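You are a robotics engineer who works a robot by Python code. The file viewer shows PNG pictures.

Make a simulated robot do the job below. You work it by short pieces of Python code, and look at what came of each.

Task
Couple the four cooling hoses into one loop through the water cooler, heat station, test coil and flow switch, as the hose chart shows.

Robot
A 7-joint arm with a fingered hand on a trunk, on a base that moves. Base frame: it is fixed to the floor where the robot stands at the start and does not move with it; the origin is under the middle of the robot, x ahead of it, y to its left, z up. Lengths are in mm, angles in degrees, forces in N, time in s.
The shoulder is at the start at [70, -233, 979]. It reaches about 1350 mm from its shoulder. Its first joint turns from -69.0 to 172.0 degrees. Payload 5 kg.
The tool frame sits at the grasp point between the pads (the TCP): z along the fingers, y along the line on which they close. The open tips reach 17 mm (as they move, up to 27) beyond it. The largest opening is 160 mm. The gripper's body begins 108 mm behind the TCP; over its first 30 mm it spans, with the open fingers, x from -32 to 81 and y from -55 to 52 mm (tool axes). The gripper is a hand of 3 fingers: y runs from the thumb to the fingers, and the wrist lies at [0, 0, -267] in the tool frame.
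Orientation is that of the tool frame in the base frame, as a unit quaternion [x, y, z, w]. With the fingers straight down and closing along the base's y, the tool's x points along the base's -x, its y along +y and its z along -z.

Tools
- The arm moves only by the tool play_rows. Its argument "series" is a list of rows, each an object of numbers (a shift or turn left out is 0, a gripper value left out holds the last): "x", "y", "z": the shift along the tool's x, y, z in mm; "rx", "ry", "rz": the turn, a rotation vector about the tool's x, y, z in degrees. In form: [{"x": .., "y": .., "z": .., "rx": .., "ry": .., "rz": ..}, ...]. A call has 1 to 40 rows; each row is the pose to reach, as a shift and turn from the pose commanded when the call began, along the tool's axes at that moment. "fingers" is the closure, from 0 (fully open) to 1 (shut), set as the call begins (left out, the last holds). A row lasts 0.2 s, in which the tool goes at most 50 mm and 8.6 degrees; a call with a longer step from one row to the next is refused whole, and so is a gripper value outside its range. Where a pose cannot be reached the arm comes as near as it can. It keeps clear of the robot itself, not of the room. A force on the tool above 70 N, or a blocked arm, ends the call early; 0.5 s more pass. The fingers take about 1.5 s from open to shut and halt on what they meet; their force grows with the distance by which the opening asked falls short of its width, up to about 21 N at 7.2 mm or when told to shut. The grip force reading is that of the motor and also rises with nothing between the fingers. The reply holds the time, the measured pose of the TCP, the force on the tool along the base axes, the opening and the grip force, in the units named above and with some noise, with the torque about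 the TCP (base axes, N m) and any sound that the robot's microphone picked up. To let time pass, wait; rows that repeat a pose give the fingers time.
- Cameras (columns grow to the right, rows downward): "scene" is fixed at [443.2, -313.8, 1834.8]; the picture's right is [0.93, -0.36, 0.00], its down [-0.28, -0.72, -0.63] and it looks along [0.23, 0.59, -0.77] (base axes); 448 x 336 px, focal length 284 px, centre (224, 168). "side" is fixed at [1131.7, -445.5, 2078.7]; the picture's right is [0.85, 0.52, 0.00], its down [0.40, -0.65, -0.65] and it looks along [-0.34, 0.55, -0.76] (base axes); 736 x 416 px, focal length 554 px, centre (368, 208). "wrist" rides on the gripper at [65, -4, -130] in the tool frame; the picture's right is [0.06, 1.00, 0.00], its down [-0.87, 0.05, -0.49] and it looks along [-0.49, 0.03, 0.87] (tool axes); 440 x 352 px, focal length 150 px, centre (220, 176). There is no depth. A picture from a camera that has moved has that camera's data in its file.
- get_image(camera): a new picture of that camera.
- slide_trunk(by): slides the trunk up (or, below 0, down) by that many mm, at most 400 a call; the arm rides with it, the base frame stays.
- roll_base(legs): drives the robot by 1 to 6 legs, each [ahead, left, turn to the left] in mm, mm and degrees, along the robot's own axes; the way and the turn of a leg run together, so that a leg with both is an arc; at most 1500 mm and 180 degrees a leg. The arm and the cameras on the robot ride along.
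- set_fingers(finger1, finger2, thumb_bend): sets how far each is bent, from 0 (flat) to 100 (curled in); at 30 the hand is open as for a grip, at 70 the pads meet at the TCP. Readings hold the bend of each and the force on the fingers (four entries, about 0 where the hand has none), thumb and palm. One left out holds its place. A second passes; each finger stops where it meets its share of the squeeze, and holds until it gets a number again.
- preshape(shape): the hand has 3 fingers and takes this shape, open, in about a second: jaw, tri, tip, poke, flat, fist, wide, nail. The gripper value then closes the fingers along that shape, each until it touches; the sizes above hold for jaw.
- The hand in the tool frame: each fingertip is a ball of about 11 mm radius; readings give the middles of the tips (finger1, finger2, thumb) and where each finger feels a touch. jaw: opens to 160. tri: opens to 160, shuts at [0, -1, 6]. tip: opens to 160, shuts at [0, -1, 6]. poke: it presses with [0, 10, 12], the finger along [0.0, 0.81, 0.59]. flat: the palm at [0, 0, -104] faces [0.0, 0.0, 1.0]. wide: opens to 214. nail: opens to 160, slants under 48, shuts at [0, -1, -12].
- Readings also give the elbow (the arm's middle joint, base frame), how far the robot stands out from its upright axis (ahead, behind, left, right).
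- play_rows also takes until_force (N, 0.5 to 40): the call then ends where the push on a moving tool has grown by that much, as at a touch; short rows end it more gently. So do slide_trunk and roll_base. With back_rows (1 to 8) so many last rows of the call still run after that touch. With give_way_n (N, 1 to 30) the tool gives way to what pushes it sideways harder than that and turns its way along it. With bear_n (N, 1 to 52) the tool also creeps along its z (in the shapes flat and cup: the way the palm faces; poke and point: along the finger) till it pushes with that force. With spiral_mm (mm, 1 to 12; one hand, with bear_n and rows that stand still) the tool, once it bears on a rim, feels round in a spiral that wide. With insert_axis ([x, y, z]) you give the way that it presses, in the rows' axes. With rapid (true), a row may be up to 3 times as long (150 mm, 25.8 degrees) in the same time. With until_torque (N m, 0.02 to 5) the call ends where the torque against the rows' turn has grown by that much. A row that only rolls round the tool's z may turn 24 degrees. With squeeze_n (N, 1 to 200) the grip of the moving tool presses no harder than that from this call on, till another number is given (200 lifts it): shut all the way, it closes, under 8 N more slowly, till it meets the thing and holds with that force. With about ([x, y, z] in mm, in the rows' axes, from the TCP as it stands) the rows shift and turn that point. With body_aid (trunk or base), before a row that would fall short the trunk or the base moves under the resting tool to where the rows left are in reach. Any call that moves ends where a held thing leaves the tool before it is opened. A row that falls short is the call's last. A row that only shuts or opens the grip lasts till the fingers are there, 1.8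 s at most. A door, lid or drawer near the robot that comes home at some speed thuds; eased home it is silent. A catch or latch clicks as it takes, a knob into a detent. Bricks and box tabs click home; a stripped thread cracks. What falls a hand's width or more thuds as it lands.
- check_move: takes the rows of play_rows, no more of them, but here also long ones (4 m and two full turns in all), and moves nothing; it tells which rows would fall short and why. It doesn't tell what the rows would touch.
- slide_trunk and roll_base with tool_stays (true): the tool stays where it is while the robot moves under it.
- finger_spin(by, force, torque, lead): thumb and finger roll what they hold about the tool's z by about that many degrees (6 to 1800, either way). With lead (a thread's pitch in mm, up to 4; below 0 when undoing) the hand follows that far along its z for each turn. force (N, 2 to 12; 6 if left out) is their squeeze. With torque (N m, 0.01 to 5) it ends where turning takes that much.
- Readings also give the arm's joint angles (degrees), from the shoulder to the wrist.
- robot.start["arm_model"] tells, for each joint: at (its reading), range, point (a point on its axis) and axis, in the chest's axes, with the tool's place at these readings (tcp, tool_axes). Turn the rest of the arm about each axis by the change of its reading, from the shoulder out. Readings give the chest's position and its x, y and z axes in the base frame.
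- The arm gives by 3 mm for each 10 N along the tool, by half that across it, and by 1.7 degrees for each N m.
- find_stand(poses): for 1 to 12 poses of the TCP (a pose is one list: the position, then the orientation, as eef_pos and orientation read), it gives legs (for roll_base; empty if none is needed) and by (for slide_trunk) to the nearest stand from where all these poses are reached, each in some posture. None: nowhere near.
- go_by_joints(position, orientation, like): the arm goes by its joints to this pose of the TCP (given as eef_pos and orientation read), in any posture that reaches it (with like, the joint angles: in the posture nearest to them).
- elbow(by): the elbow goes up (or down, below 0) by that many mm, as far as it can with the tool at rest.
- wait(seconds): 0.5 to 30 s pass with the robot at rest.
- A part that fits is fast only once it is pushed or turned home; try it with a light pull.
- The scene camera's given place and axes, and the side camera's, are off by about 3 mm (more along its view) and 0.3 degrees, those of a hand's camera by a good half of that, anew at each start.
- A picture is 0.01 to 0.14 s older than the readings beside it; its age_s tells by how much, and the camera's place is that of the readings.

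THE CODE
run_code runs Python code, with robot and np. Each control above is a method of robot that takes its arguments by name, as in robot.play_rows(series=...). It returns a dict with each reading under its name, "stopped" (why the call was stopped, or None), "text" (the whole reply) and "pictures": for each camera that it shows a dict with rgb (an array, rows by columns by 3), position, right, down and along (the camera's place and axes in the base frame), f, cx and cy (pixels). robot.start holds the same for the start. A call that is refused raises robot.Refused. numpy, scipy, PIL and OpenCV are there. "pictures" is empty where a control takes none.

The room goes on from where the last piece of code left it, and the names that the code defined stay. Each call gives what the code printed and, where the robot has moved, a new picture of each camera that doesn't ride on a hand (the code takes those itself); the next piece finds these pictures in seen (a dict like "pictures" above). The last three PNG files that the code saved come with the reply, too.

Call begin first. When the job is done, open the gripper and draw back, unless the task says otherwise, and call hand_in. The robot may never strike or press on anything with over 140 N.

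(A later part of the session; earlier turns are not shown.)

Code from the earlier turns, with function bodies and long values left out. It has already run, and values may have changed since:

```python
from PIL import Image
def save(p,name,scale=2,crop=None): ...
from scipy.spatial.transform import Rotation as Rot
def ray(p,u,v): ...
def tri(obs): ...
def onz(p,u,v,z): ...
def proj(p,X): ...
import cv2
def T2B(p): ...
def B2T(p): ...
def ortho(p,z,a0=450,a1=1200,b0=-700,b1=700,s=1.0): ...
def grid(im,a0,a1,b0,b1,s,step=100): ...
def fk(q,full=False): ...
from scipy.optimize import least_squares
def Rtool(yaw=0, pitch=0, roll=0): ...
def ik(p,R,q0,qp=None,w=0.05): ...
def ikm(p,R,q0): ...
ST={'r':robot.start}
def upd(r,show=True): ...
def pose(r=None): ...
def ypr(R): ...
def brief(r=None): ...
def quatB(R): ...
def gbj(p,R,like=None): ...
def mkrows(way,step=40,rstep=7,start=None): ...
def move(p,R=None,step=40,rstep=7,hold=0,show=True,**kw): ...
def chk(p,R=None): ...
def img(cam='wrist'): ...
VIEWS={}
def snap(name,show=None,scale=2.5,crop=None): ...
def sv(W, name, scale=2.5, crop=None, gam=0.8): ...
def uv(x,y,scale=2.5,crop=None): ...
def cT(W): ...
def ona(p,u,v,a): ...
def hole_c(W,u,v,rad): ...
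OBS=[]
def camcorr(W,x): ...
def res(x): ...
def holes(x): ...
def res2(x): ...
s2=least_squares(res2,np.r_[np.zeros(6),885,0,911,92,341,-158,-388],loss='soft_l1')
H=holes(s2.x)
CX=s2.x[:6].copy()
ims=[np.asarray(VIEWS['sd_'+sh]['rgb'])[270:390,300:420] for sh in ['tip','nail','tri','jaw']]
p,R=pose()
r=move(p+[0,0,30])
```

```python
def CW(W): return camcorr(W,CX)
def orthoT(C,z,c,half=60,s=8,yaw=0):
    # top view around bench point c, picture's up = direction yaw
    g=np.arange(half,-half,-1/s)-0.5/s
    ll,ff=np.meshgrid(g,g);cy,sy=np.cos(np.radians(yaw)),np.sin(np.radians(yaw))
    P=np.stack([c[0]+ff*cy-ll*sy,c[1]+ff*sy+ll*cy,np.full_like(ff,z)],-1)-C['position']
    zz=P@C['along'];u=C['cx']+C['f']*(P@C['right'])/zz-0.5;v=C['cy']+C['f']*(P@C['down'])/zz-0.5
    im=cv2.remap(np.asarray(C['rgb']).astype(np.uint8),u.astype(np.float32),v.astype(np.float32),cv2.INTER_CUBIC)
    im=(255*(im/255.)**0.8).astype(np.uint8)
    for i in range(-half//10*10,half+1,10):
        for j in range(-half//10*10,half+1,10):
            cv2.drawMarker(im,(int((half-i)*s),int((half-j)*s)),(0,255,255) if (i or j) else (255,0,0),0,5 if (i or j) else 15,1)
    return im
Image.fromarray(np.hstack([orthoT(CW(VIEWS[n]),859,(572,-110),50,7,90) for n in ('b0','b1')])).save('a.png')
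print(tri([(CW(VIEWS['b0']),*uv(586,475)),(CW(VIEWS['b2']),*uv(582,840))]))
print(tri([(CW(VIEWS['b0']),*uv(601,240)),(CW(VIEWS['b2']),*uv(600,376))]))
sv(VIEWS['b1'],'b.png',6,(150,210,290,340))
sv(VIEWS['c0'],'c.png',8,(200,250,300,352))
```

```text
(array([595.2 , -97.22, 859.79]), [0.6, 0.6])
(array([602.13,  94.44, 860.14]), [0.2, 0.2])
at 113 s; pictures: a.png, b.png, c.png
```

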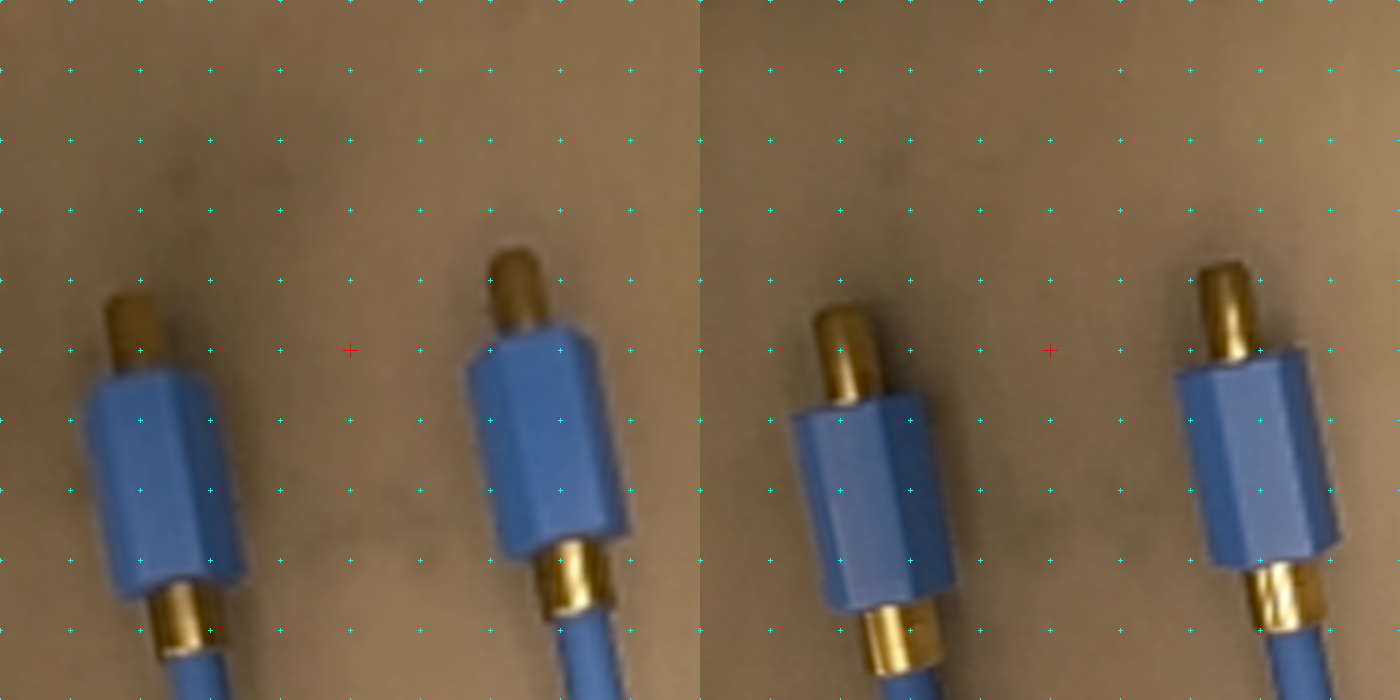

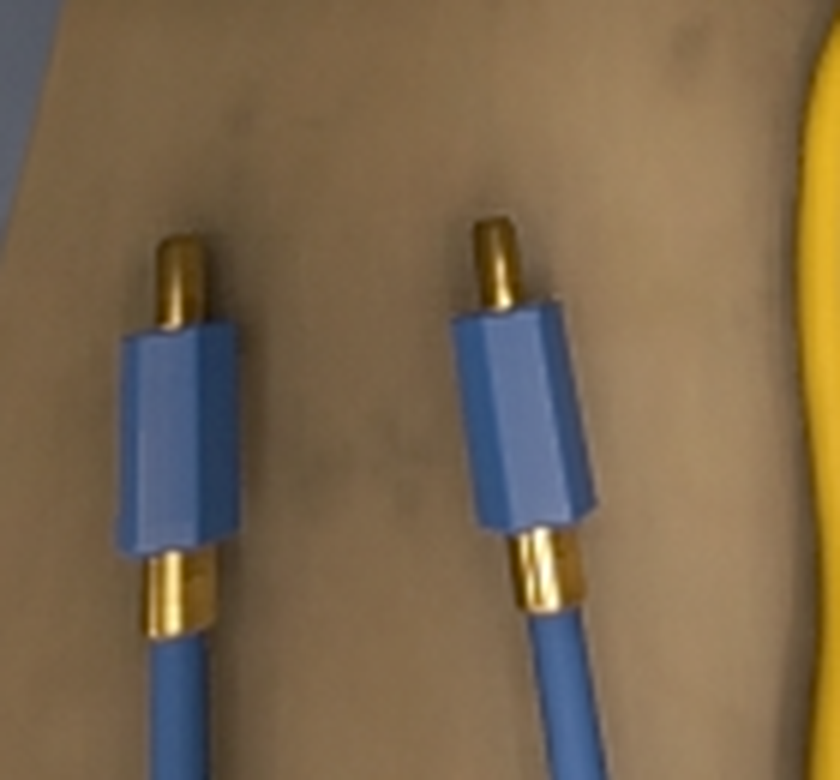

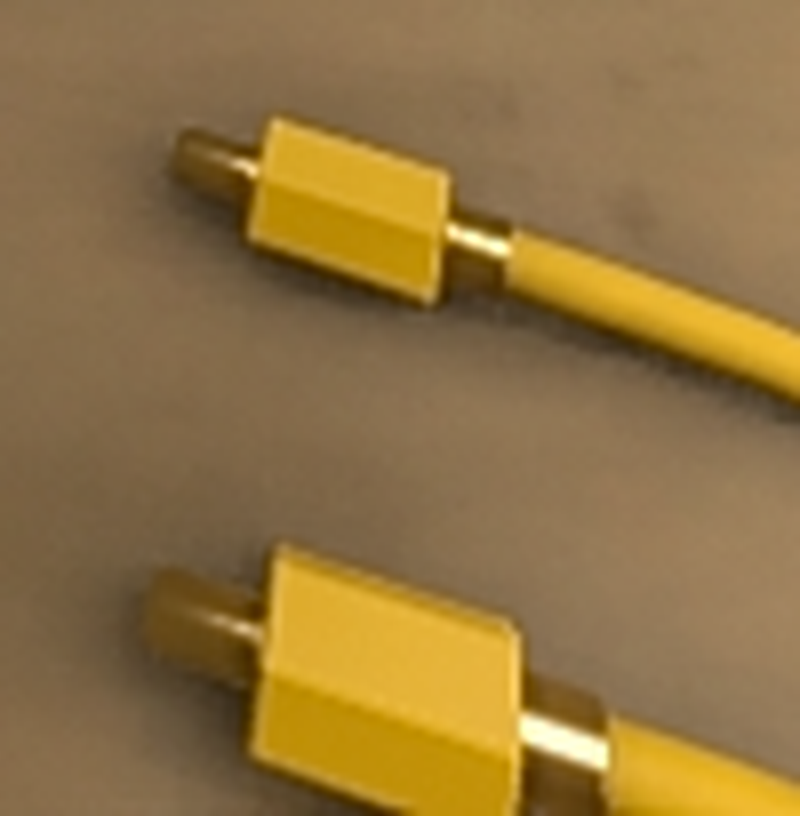

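```python
ZT=851.0;ZP=859.0
def Rplug(yaw,pitch=0,roll=0):
    # x = forward; pitch>0 nose up
    return Rot.from_euler('ZYX',[yaw,-pitch,roll],degrees=True).as_matrix()
def plug_lines():
    L=[];an=np.radians(np.arange(7)*60)
    for x in (0,-28): L.append(np.c_[np.full(7,x),9.24*np.cos(an),9.24*np.sin(an)])
    for a in an[:4]: L.append(np.array([[0,9.24*np.cos(a),9.24*np.sin(a)],[-28,9.24*np.cos(a),9.24*np.sin(a)]]))
    an=np.radians(np.arange(13)*30)
    L.append(np.c_[np.full(13,14),3.5*np.cos(an),3.5*np.sin(an)]);L.append(np.c_[np.full(13,-38),5.5*np.cos(an),5.5*np.sin(an)])
    for s in (1,-1): L.append(np.array([[0,4*s,0],[14,4*s,0]]));L.append(np.array([[-28,5.5*s,0],[-38,5.5*s,0]]))
    return L
def zoom(C,X,half=40,s=10,plug=None,pts=(),gam=0.7):
    # turned-by-180 zoom around the projection of X; returns picture and a pixel->uv map
    u0,v0=proj(C,X);n=2*half*s
    g=(np.arange(n)+0.5)/s-half
    uu,vv=np.meshgrid(u0-g,v0-g)
    im=cv2.remap(np.asarray(C['rgb']).astype(np.uint8),(uu-0.5).astype(np.float32),(vv-0.5).astype(np.float32),cv2.INTER_CUBIC)
    im=np.ascontiguousarray((255*(im/255.)**gam).astype(np.uint8));raw=im.copy()
    def tp(P):
        u,v=proj(C,P);return (int(round((u0-u+half)*s-0.5)),int(round((v0-v+half)*s-0.5)))
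    if plug is not None:
        for l in plug_lines():
            q=[tp(plug[0]+plug[1]@x) for x in l]
            cv2.polylines(im,[np.array(q,np.int32)],False,(255,0,255),1,cv2.LINE_AA)
    for P in pts: cv2.drawMarker(im,tp(P),(0,255,255),0,12,1)
    ST['zmap']=lambda x,y:(u0-(x/s-half),v0-(y/s-half))
    return np.hstack([raw,im]) if (plug is not None or len(pts)) else raw
def goto(p,R=None,tol=0.8,n=3,**kw):
    r=move(p,R,show=False,**kw)
    for i in range(n):
        if r['stopped']: break
        pp,RR=pose()
        if np.linalg.norm(pp-p)<tol and (R is None or np.degrees(Rot.from_matrix(RR@R.T).magnitude())<0.4): break
        r=move(p,R,show=False,hold=1)
    brief(r);return r
r=move([600,20,950],Rtool(88,4))
r=upd(robot.slide_trunk(by=110,tool_stays=True))
r=goto([695,110,900],Rtool(88,4));W=snap('y1','b.png')
Image.fromarray(orthoT(CW(W),ZP,(693,85),45,9,90)).save('a.png')
```

```text
t115 p [595.8  17.2 950.6] ypr [88.   4.  -0.1] F [ 0.6 -0.2  0.1] w 32.0 gf 0.0 q [ 104   35 -112  134  -68   -2    7]  []
t117 p [596.6  17.2 950.3] ypr [88.   4.  -0.1] F [0.2 0.1 0.3] w 32.0 gf 0.1 q [  94   34 -117  128  -64  -13    2]  []
t119 p [694.  111.  900.4] ypr [88.2  3.9 -0. ] F [ 0.1  0.4 -0.4] w 32.0 gf 0.0 q [  90   23 -115  111  -62   -8   -3]  []
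at 120 s; pictures: scene, side, b.png, a.png
```

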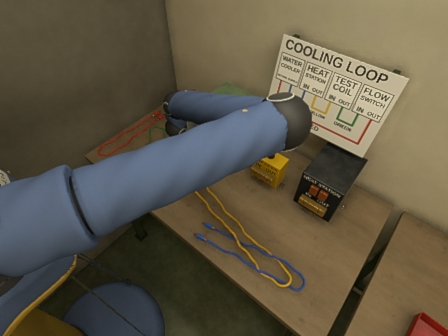

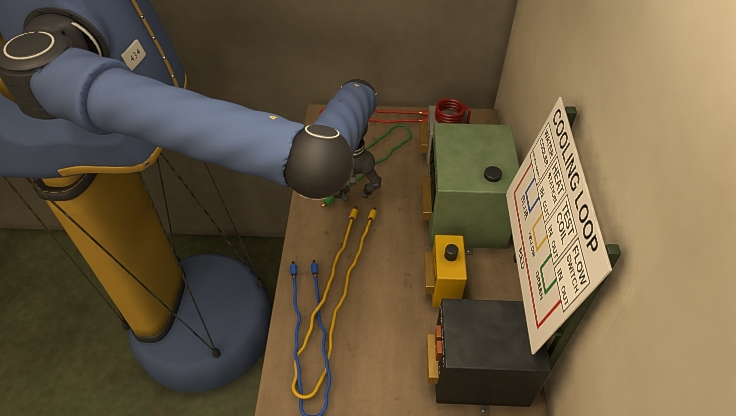

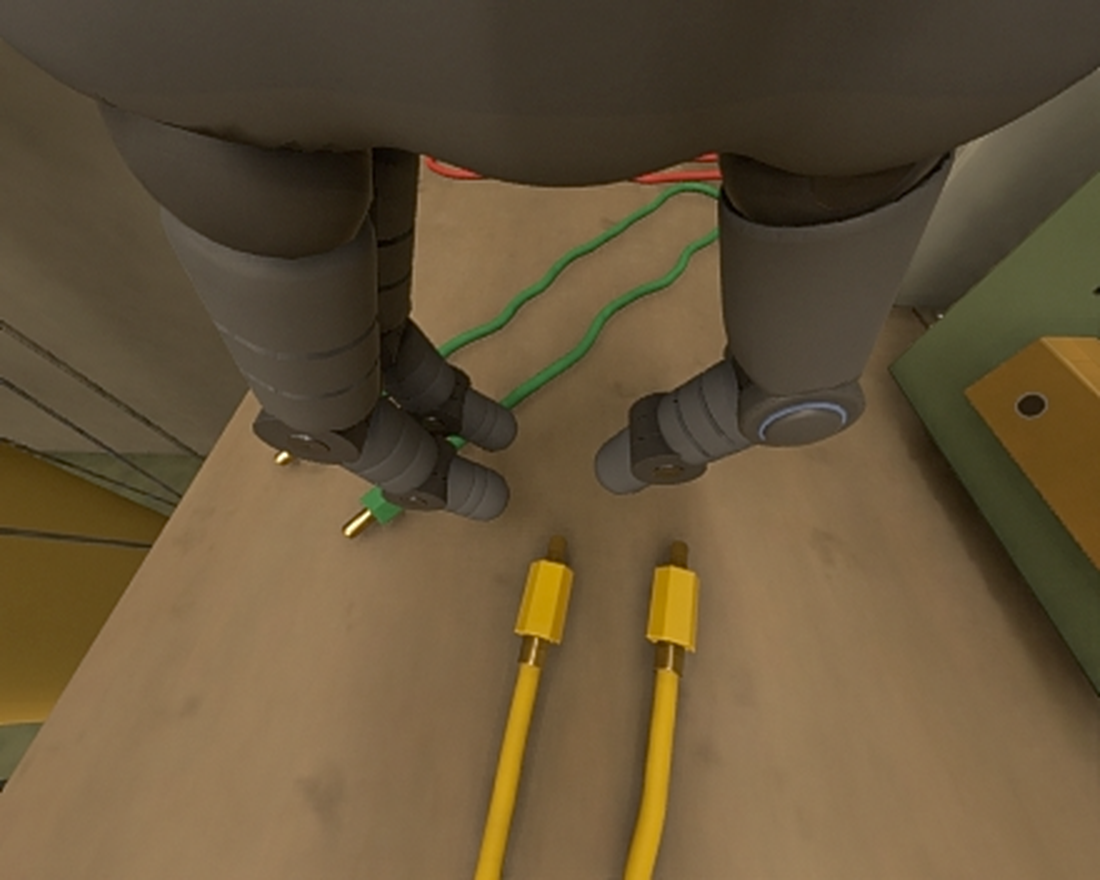

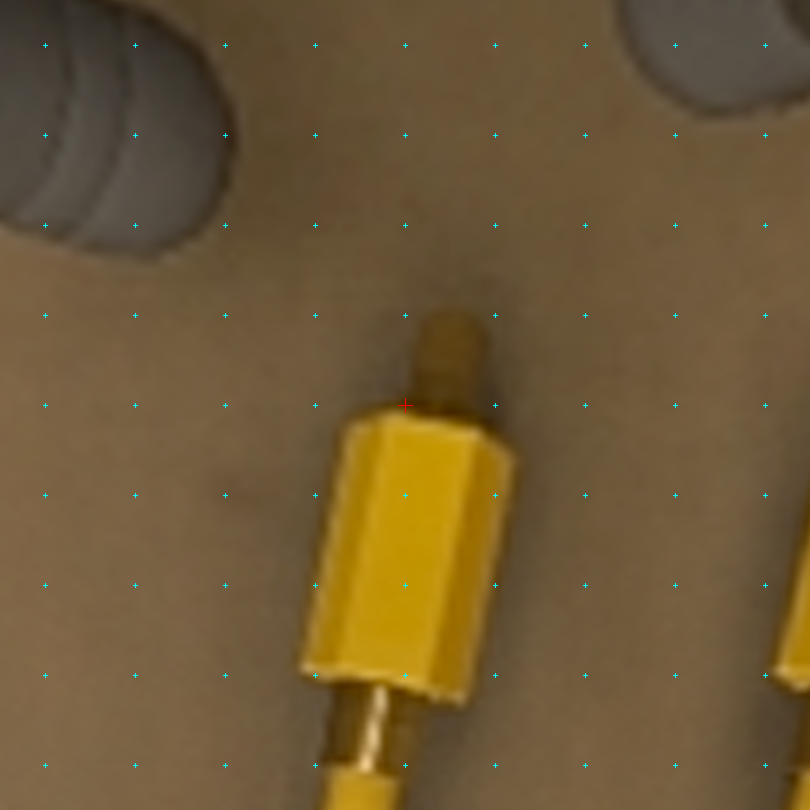

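```python
def o2b(x,y,c,half,s,yaw):
    l=half-x/s;f=half-y/s;cy,sy=np.cos(np.radians(yaw)),np.sin(np.radians(yaw))
    return np.array([c[0]+f*cy-l*sy,c[1]+f*sy+l*cy,ZP])
def plug_from(px,c,half,s,yaw):
    FL,FR,RL,RR=[o2b(*q,c,half,s,yaw) for q in px]
    f=(FL+FR)/2;rr=(RL+RR)/2;d=f-rr;y=np.degrees(np.arctan2(d[1],d[0]));L=np.linalg.norm(d)
    f=(f+rr)/2+d/L*14
    print('plug front',f,'yaw',round(y,1),'len',round(L,1),'width',round(np.linalg.norm(FL-FR),1),round(np.linalg.norm(RL-RR),1))
    return f,y
PF,PY=plug_from([(345,430),(518,458),(301,672),(467,706)],(693,85),45,9,90)
DY=7.7;S_T=24.4;PIT=3.0
def grasp_pose(PF,PY,z=869.0):
    f=Rplug(PY)[:,0]
    R=Rot.from_euler('z',PY,degrees=True).as_matrix()@Rot.from_euler('y',-PIT,degrees=True).as_matrix()@Rtool(DY,0)
    p=PF-f*(S_T+0.5);p[2]=z
    return p,R
gp,gR=grasp_pose(PF,PY)
r=goto(gp+[0,0,22],gR)
r=move(gp+[0,0,-3],gR,step=2,until_force=3);print(r.get('touch'))
W=snap('g');brief()
Image.fromarray(zoom(CW(W),PF-Rplug(PY)[:,0]*15,45,8,(PF,Rplug(PY)))).save('a.png')
```

```text
plug front [695.97  80.8  859.  ] yaw 79.0 len 27.7 width 19.5 18.8
t123 p [691.2  56.  892.4] ypr [87.2  3.  -0.5] F [0.1 0.2 0.5] w 32.0 gf 0.0 q [  92   27 -118  114  -62   -9   -4]  []
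t126 p [692.1  55.6 871. ] ypr [86.6  3.1 -0.4] F [-0.8  0.3  0.6] w 32.2 gf 0.1 q [  90   27 -118  112  -61  -10   -5] STOP:stopped in row 14: the force on the tool changed by as much as was asked; the commanded pose now lies on the row's line, as far along as the tool got []
[[21.7, 25.0, 18.6], None, None]
t127 p [692.1  55.7 871. ] ypr [86.6  3.1 -0.4] F [-0.4 -0.3  1.1] w 32.0 gf 0.1 q [  90   27 -118  112  -61  -10   -5]  []
at 127 s; pictures: scene, side, a.png
```

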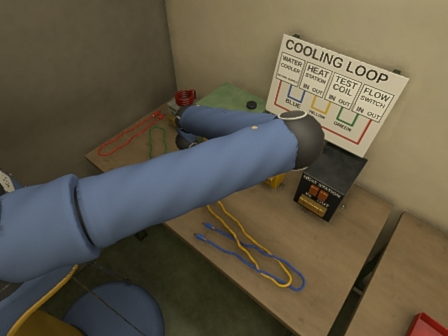

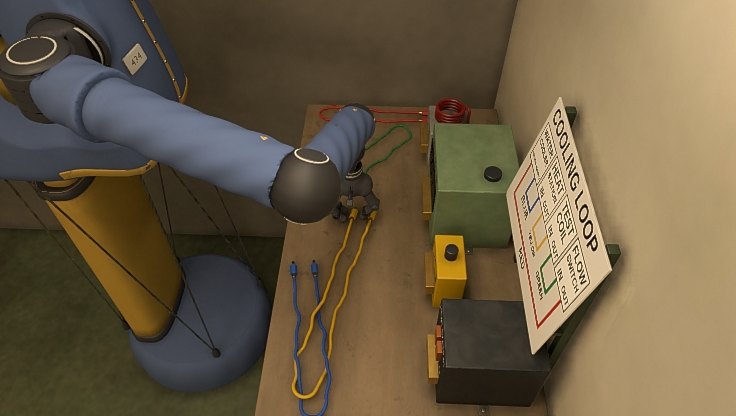

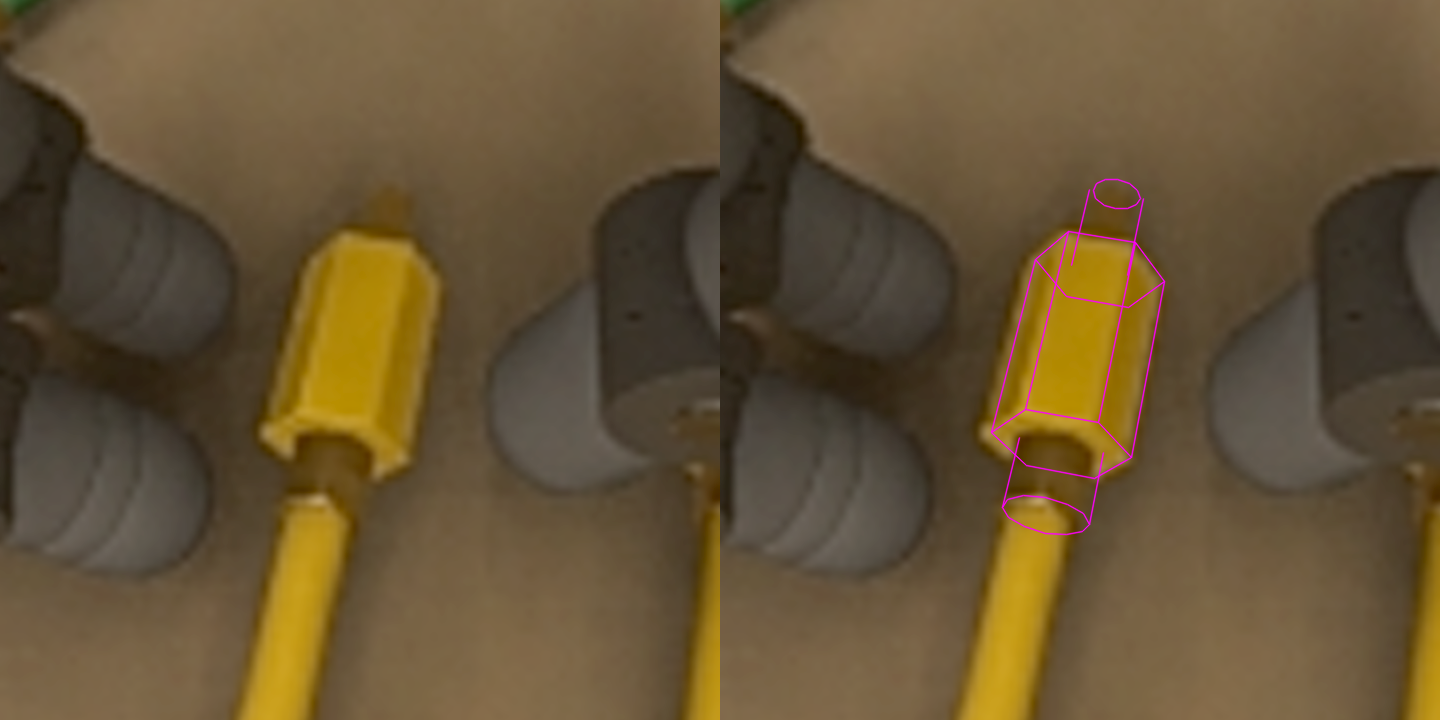

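```python
def hand(r=None):
    r=r or ST['r'];print('  tips',r['fingertips'],'ff',r['finger forces'],'touch',r.get('touch'),'bend',r['bend'])
r=upd(robot.play_rows(series=[{}]*4,fingers=1.0));hand()
W=snap('g2');brief();hand()
Image.fromarray(zoom(CW(W),PF-Rplug(PY)[:,0]*15,45,8,(PF,Rplug(PY)))).save('a.png')
```

```text
t129 p [692.1  55.6 870.9] ypr [86.6  3.1 -0.4] F [-0.1 -0.8  0. ] w 10.5 gf 4.8 q [  90   27 -118  112  -61  -10   -5]  []
  tips [[14.5, 15.8, 5.6], [-15.0, 14.3, 6.7], [-0.4, -16.5, 4.3]] ff [1.9, 1.9, 0.1, 0.0, 4.3, 0.0] touch [[15.0, 7.7, 9.0], [-14.0, 7.1, 11.1], [-1.0, -7.0, 9.6]] bend [67.0, 68.0, 67.0]
t129 p [692.1  55.6 870.9] ypr [86.6  3.1 -0.4] F [ 0.1 -0.2  0.6] w 10.5 gf 4.6 q [  90   27 -118  112  -61  -10   -5]  []
  tips [[14.5, 15.8, 5.6], [-15.0, 14.3, 6.7], [-0.4, -16.5, 4.3]] ff [2.0, 1.9, 0.0, 0.0, 4.0, 0.1] touch [[15.4, 8.2, 9.1], [-14.4, 7.6, 10.5], [-1.6, -8.3, 9.4]] bend [67.0, 68.0, 67.0]
at 129 s; pictures: scene, side, a.png
```

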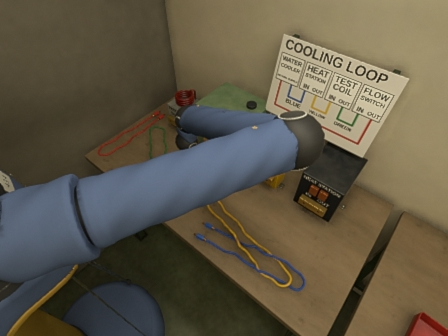

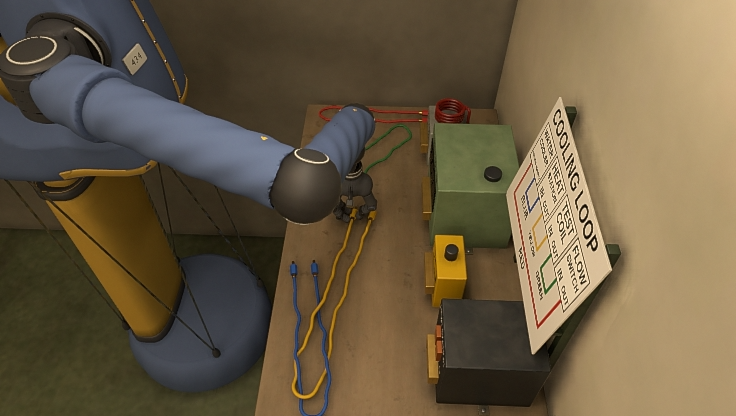

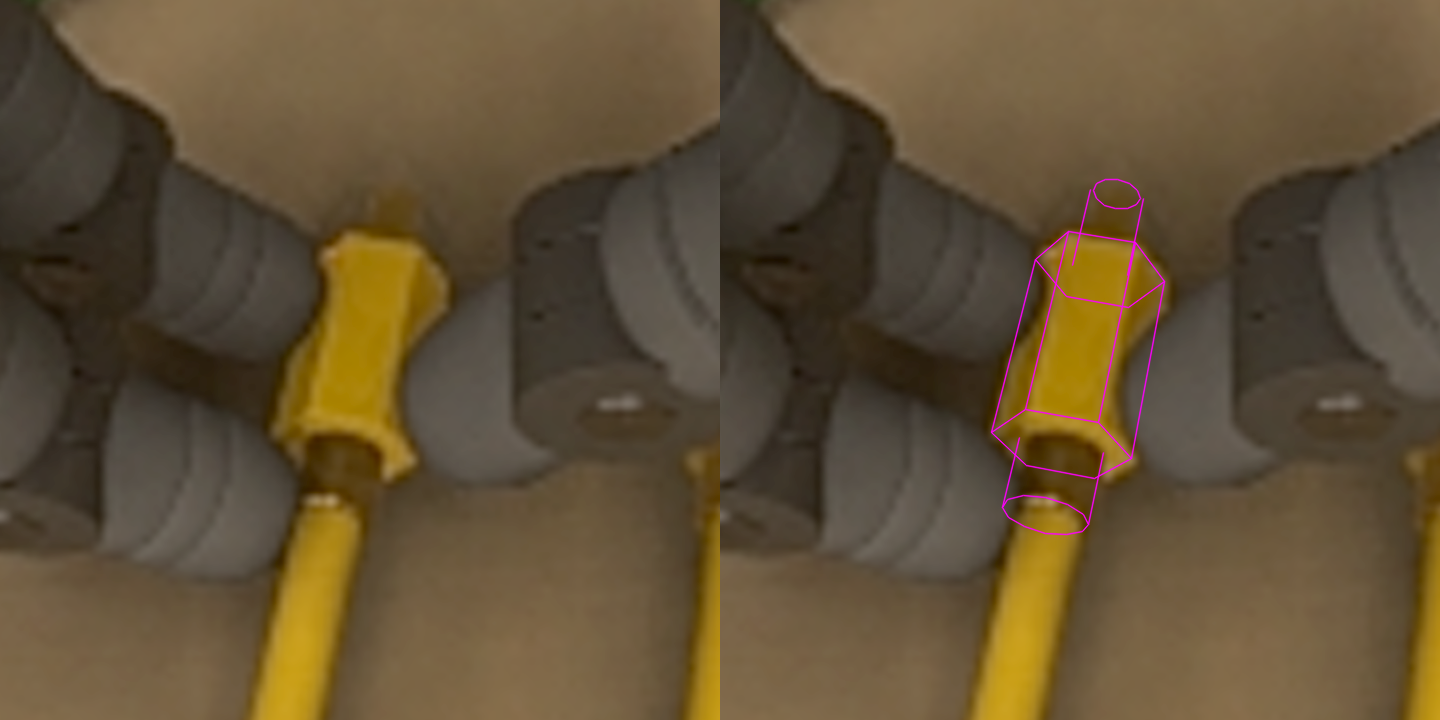

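```python
p,R=pose()
PIN=(R.T@(PF-p),R.T@Rplug(PY))   # plug pose in the tool frame
print(PIN)
def plug_now(r=None):
    p,R=pose(r);return p+R@PIN[0],R@PIN[1]
def look(name='l',pts=(),half=45,s=8,full=None):
    W=snap(name);brief();hand()
    pl=plug_now()
    Image.fromarray(zoom(CW(W),pl[0]-pl[1][:,0]*10,half,s,pl,pts)).save('a.png')
    if full: sv(W,full,2)
    return W
r=move(p+[0,0,30],R,step=5);print(r['text'][-200:])
W=look()
```

```text
(array([-24.69,  -2.24,  13.26]), array([[-0.99, -0.13, -0.05],
       [-0.13,  0.99, -0.01],
       [ 0.05,  0.  , -1.  ]]))
t130 p [693.   57.  883.2] ypr [86.7  3.2 -0.4] F [ 0.9 -0.   0.2] w 0.1 gf 14.7 q [  91   27 -117  113  -62  -10   -5] STOP:stopped in row 4: the held thing left the tool; the commanded pose is now the measured one []
.5, 144.3, 1439.1]
chest axes: [[0.8808, 0.4734, -0.0049], [-0.4734, 0.8808, 0.0031], [0.0057, -0.0004, 1.0]]
stopped in row 4: the held thing left the tool; the commanded pose is now the measured one
t131 p [692.8  56.8 883.7] ypr [86.7  3.2 -0.4] F [0.6 0.1 0.8] w 0.1 gf 19.4 q [  91   28 -117  113  -62  -10   -5]  []
  tips [[14.5, 5.1, 5.1], [-15.2, 4.7, 4.9], [-0.2, -4.7, 3.1]] ff [0.0, 0.1, 0.0, 0.0, 0.0, 0.1] touch None bend [72.0, 72.0, 70.0]
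at 131 s; pictures: scene, side, a.png
```

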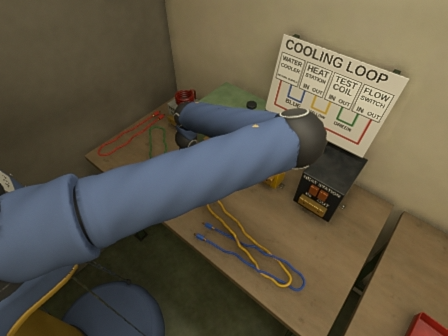

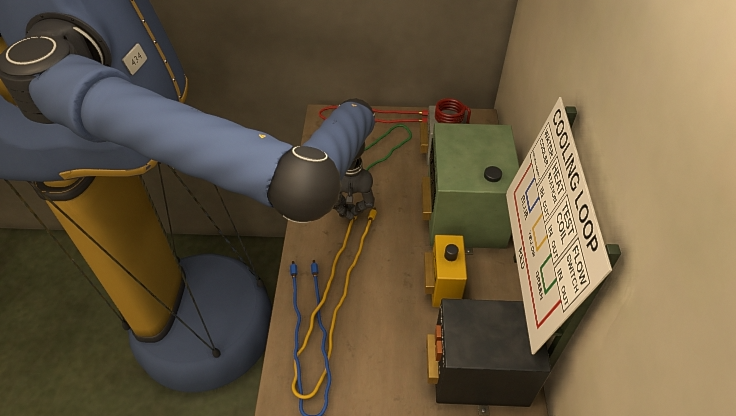

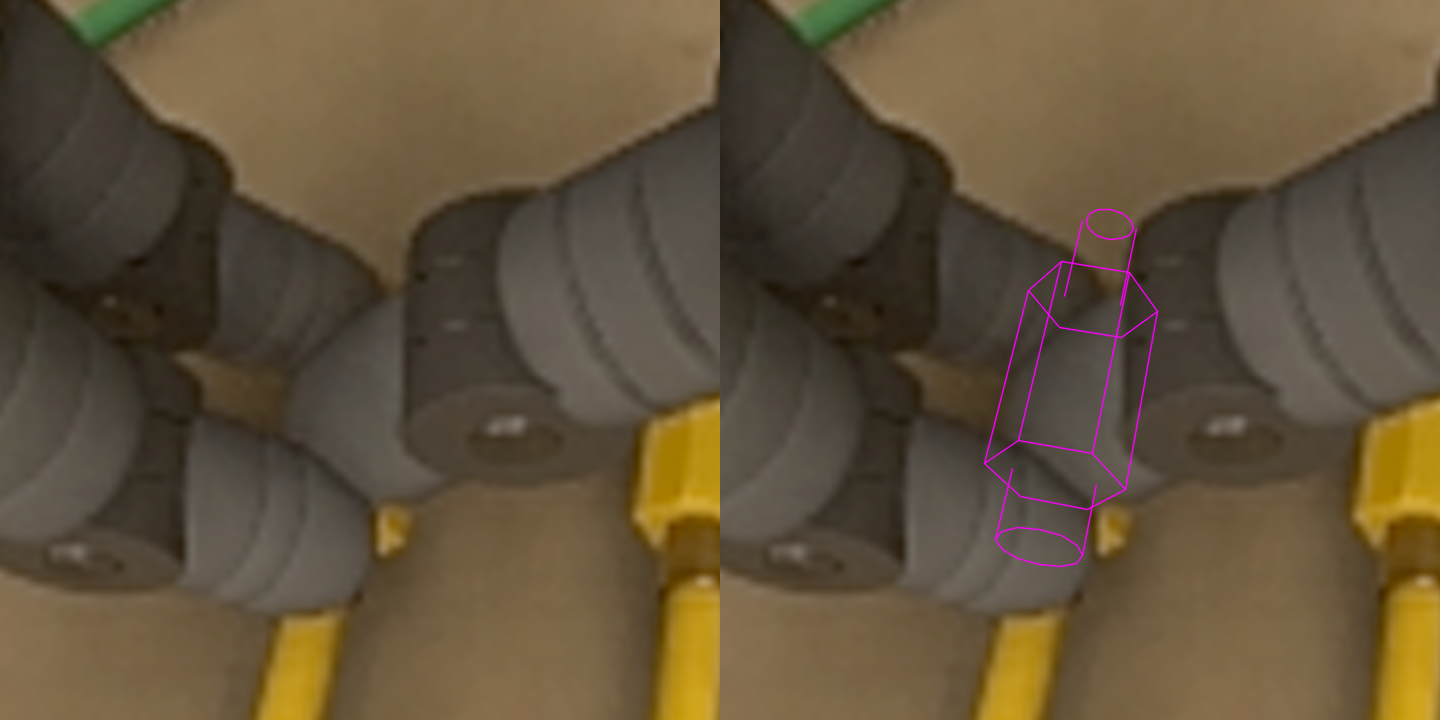

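```python
p,R=pose()
r=move(p+[0,0,50],R)
r=upd(robot.preshape(shape='nail'))
def fing(f,n=2,w=0.8,**kw):
    r=upd(robot.play_rows(series=[{}]*n,fingers=f,**kw),False)
    if w: r=upd(robot.wait(seconds=w),False)
    return r
r=fing(0.81);brief();hand()
W=snap('n0','b.png')
# rectify on the tool plane x=26 (outer side of finger1) to see the finger's profile
def toolcam(W):
    C=CW(W);p,R=W['pose']
    return {**C,'position':R.T@(C['position']-p),'right':R.T@C['right'],'down':R.T@C['down'],'along':R.T@C['along']}
Ct=toolcam(W);print(Ct['position'],Ct['right'],Ct['down'],Ct['along'])
def profile(Ct,x,s=6):
    yy,zz=np.meshgrid(np.arange(100,-100,-1/s),np.arange(-90,30,1/s))
    P=np.stack([np.full_like(yy,x),yy,zz],-1)-Ct['position']
    d=P@Ct['along'];u=Ct['cx']+Ct['f']*(P@Ct['right'])/d-0.5;v=Ct['cy']+Ct['f']*(P@Ct['down'])/d-0.5
    im=cv2.remap(np.asarray(Ct['rgb']).astype(np.uint8),u.astype(np.float32),v.astype(np.float32),cv2.INTER_CUBIC)
    im=(255*(im/255.)**0.6).astype(np.uint8)
    for y in range(-100,101,10):
        for z in range(-90,31,10): cv2.drawMarker(im,((100-y)*s,(z+90)*s),(0,255,255) if (y or z) else (255,0,0),0,5 if (y or z) else 15,1)
    return im
Image.fromarray(profile(Ct,26)).save('a.png')
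```

```text
t132 p [690.9  58.4 932.4] ypr [86.7  3.1 -0.4] F [ 0.5 -0.3 -0.4] w 0.1 gf 21.4 q [  94   28 -115  116  -65   -7   -2]  []
t133 p [690.5  58.4 932.6] ypr [86.7  3.1 -0.4] F [ 0.3 -0.9 -0.3] w 159.5 gf 0.1 q [  94   28 -115  116  -65   -7   -2]  []
t138 p [691.6  59.8 933.5] ypr [86.8  3.2 -0.3] F [-1.2  0.2  0.5] w 29.6 gf 0.1 q [  95   28 -116  116  -64   -7   -2]  []
  tips [[15.5, 24.8, -11.7], [-15.0, 26.3, -12.2], [-0.3, -26.6, -13.3]] ff [0.0, 0.0, 0.0, 0.0, 0.1, 0.0] touch None bend [68.0, 68.0, 53.0]
[  64.73   -1.27 -130.55] [0.06 1.   0.  ] [-0.87  0.05 -0.49] [-0.49  0.03  0.87]
at 138 s; pictures: scene, side, b.png, a.png
```

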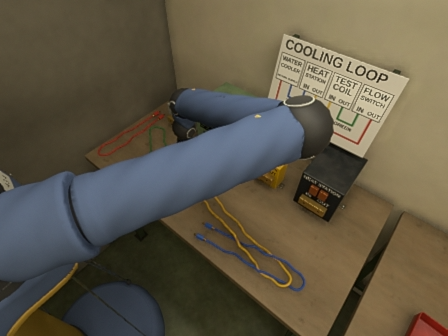

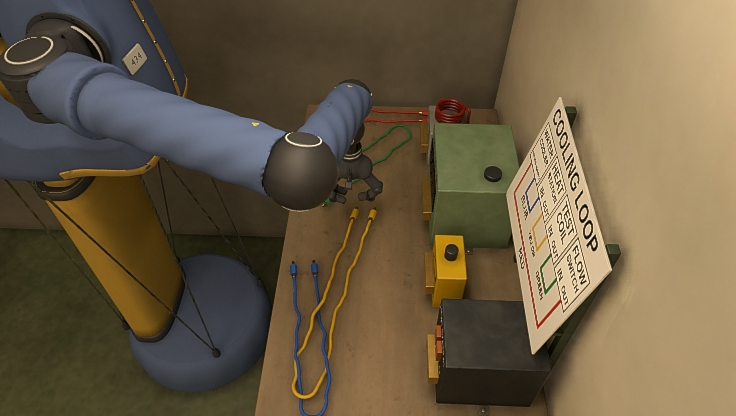

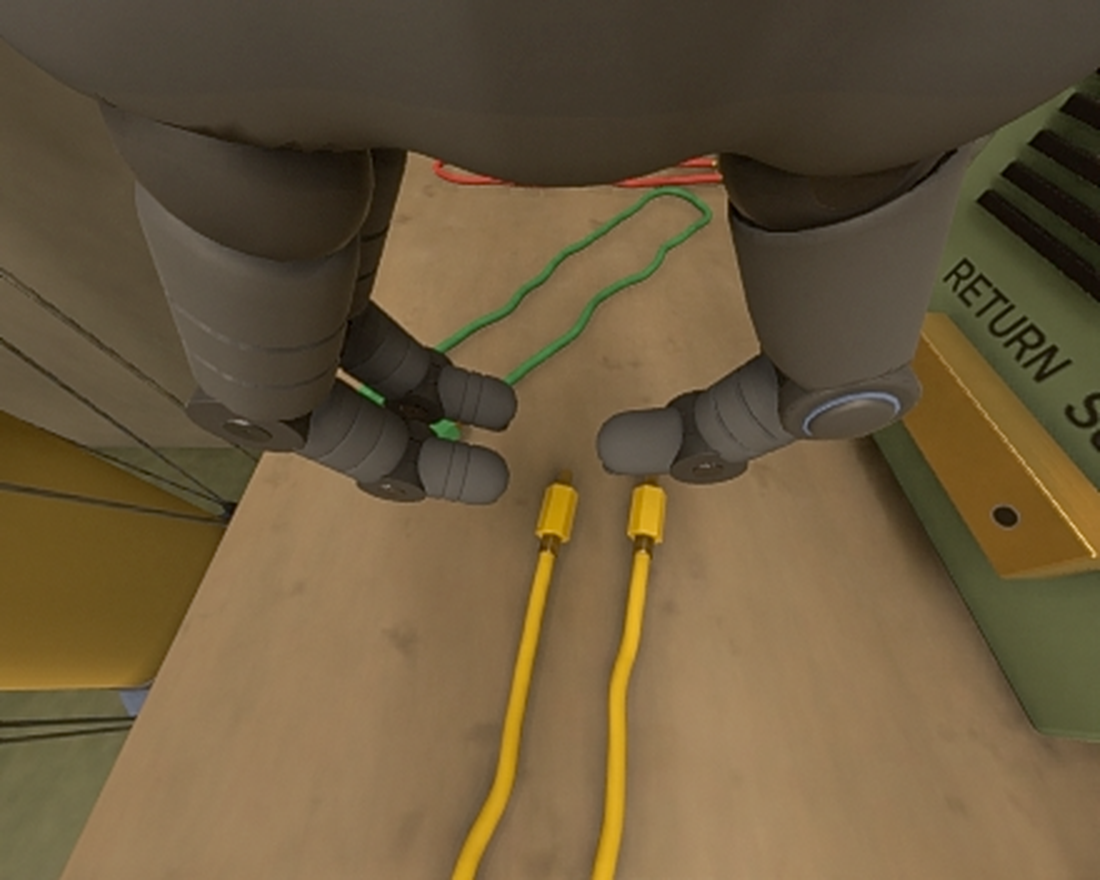

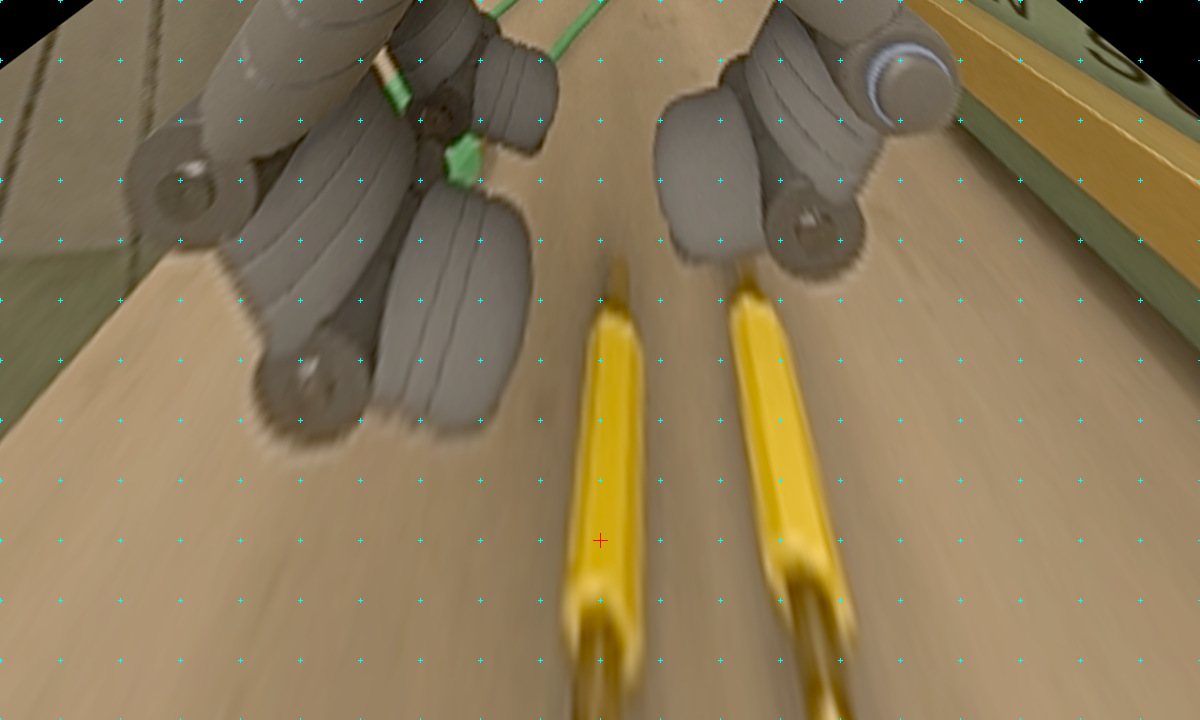

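```python
PIT=0.0
gp,gR=grasp_pose(PF,PY)
r=goto(gp+[0,25,20],gR);W=snap('y1')
Image.fromarray(orthoT(CW(W),ZP,(695,68),40,10,90)).save('a.png')
```

```text
t141 p [691.5  81.6 889.9] ypr [86.7  0.1 -0.1] F [ 0.4 -0.   0.1] w 29.6 gf 0.1 q [  91   23 -117  112  -65   -8   -1]  []
at 142 s; pictures: scene, side, a.png
```

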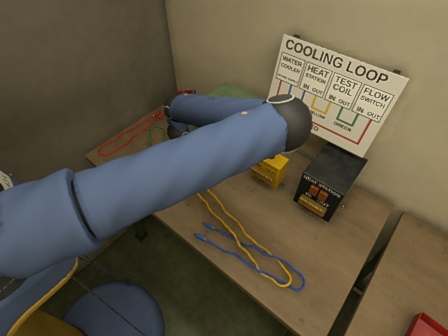

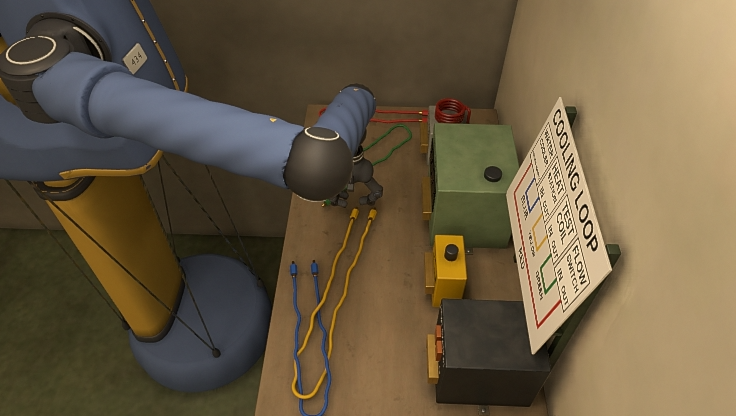

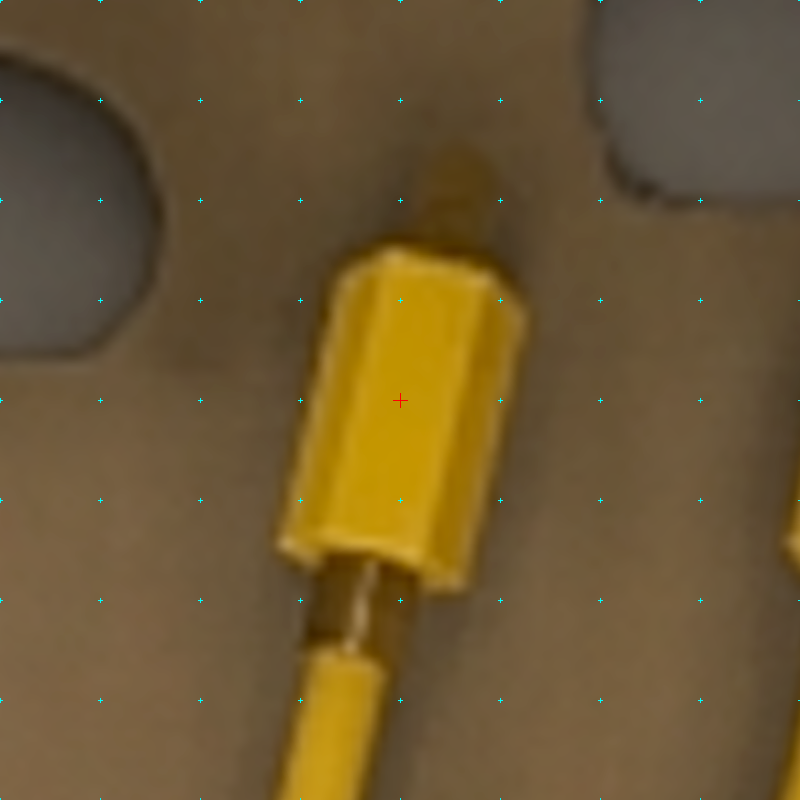

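```python
PF,PY=plug_from([(337,280),(528,314),(277,545),(464,590)],(695,68),40,10,90)
gp,gR=grasp_pose(PF,PY,852)
gp=gp+gR[:,1]*2.0
r=goto(gp+[0,0,22],gR)
r=move(gp+[0,0,-4],gR,step=2,until_force=3);hand()
p,R=pose();PIN=(R.T@(PF-p),R.T@Rplug(PY));print(PIN[0])
W=look(half=60,s=6)
```

```text
plug front [698.28  78.42 859.  ] yaw 77.1 len 27.8 width 19.4 19.2
t144 p [689.9  54.1 874.1] ypr [85.2  0.2  0.1] F [ 0.   0.7 -0.7] w 29.6 gf 0.0 q [  90   26 -118  111  -64  -10   -2]  []
t146 p [690.7  53.3 859.4] ypr [84.5 -0.1 -0.3] F [0.4 0.3 1.7] w 29.7 gf 0.1 q [  89   25 -118  110  -63  -12   -2] STOP:stopped in row 11: the force on the tool changed by as much as was asked; the commanded pose now lies on the row's line, as far along as the tool got []
  tips [[15.5, 24.8, -11.7], [-15.0, 26.3, -12.2], [-0.3, -26.6, -13.3]] ff [0.0, 0.1, 0.1, 0.0, 1.0, 0.0] touch [None, None, [-2.4, -51.3, -7.3]] bend [68.0, 68.0, 53.0]
[-25.72  -5.09   0.4 ]
t147 p [690.6  53.3 859.5] ypr [84.5 -0.1 -0.3] F [-0.   0.1  1. ] w 29.7 gf 0.0 q [  89   25 -118  110  -63  -11   -2]  []
  tips [[15.5, 24.8, -11.7], [-15.0, 26.3, -12.2], [-0.3, -26.6, -13.3]] ff [0.1, 0.0, 0.1, 0.1, 0.9, 0.0] touch [None, None, [-2.6, -51.8, -6.6]] bend [68.0, 68.0, 53.0]
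at 147 s; pictures: scene, side, a.png
```

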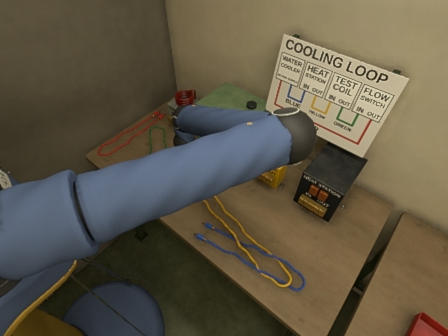

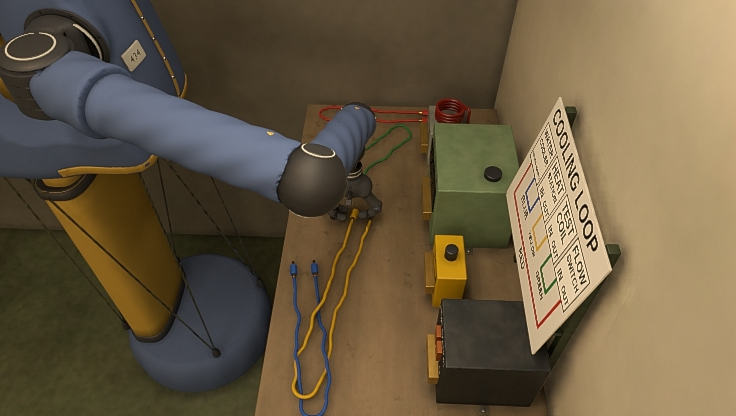

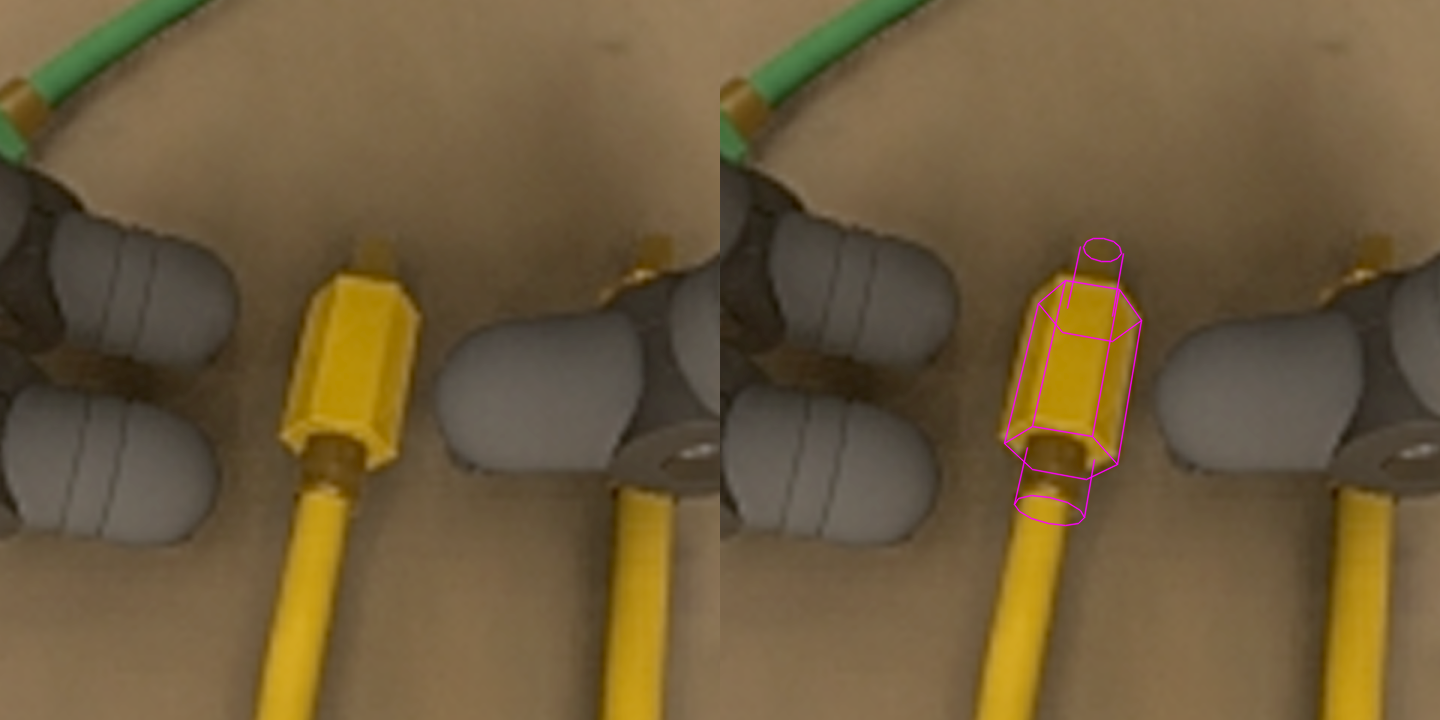

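```python
p,R=pose()
r=move(p+R[:,1]*8+[0,0,0.5],R,step=2);hand()
r=move(p+R[:,1]*17+[0,0,-4],R,step=2,until_force=3);hand()
p,R=pose()
r=move(p+[0,0,-10],R,step=1,until_force=3);hand()
W=look(half=60,s=6)
```

```text
t148 p [682.9  54.  858.9] ypr [84.5 -0.  -0.2] F [-0.2 -0.1 -0.3] w 30.2 gf 0.0 q [  88   25 -118  111  -64  -12   -2]  []
  tips [[15.5, 24.8, -11.7], [-15.0, 26.3, -12.2], [-0.3, -26.6, -13.3]] ff [0.0, 0.1, 0.0, 0.0, 0.0, 0.1] touch None bend [68.0, 68.0, 53.0]
t150 p [674.5  57.  855.2] ypr [84.7 -0.1 -0.2] F [-0.2 -0.1 -0.2] w 30.2 gf 0.0 q [  88   25 -118  112  -64  -13   -1]  []
  tips [[15.5, 24.8, -11.7], [-15.0, 26.3, -12.2], [-0.3, -26.6, -13.3]] ff [0.0, 0.0, 0.0, 0.1, 0.0, 0.0] touch None bend [68.0, 68.0, 53.0]
t152 p [673.5  55.4 849.4] ypr [84.7 -0.  -0.2] F [ 0.2  0.7 -0.3] w 30.2 gf 0.0 q [  87   25 -118  112  -63  -13   -1] STOP:stopped in row 10: the force on the tool changed by as much as was asked; the commanded pose now lies on the row's line, as far along as the tool got []
  tips [[16.0, 25.7, -12.5], [-15.0, 26.3, -12.2], [-0.3, -26.6, -13.3]] ff [0.1, 0.3, 0.1, 0.1, 0.0, 0.1] touch [None, [-18.0, 18.7, -1.0], None] bend [67.0, 67.0, 53.0]
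t153 p [673.5  55.4 849.4] ypr [84.7 -0.  -0.2] F [-1.1 -0.1 -0.1] w 30.2 gf 0.1 q [  87   25 -118  112  -63  -13   -1]  []
  tips [[16.0, 25.7, -12.5], [-15.0, 26.3, -12.2], [-0.3, -26.6, -13.3]] ff [0.1, 0.3, 0.1, 0.0, 0.0, 0.0] touch None bend [67.0, 67.0, 53.0]
at 153 s; pictures: scene, side, a.png
```

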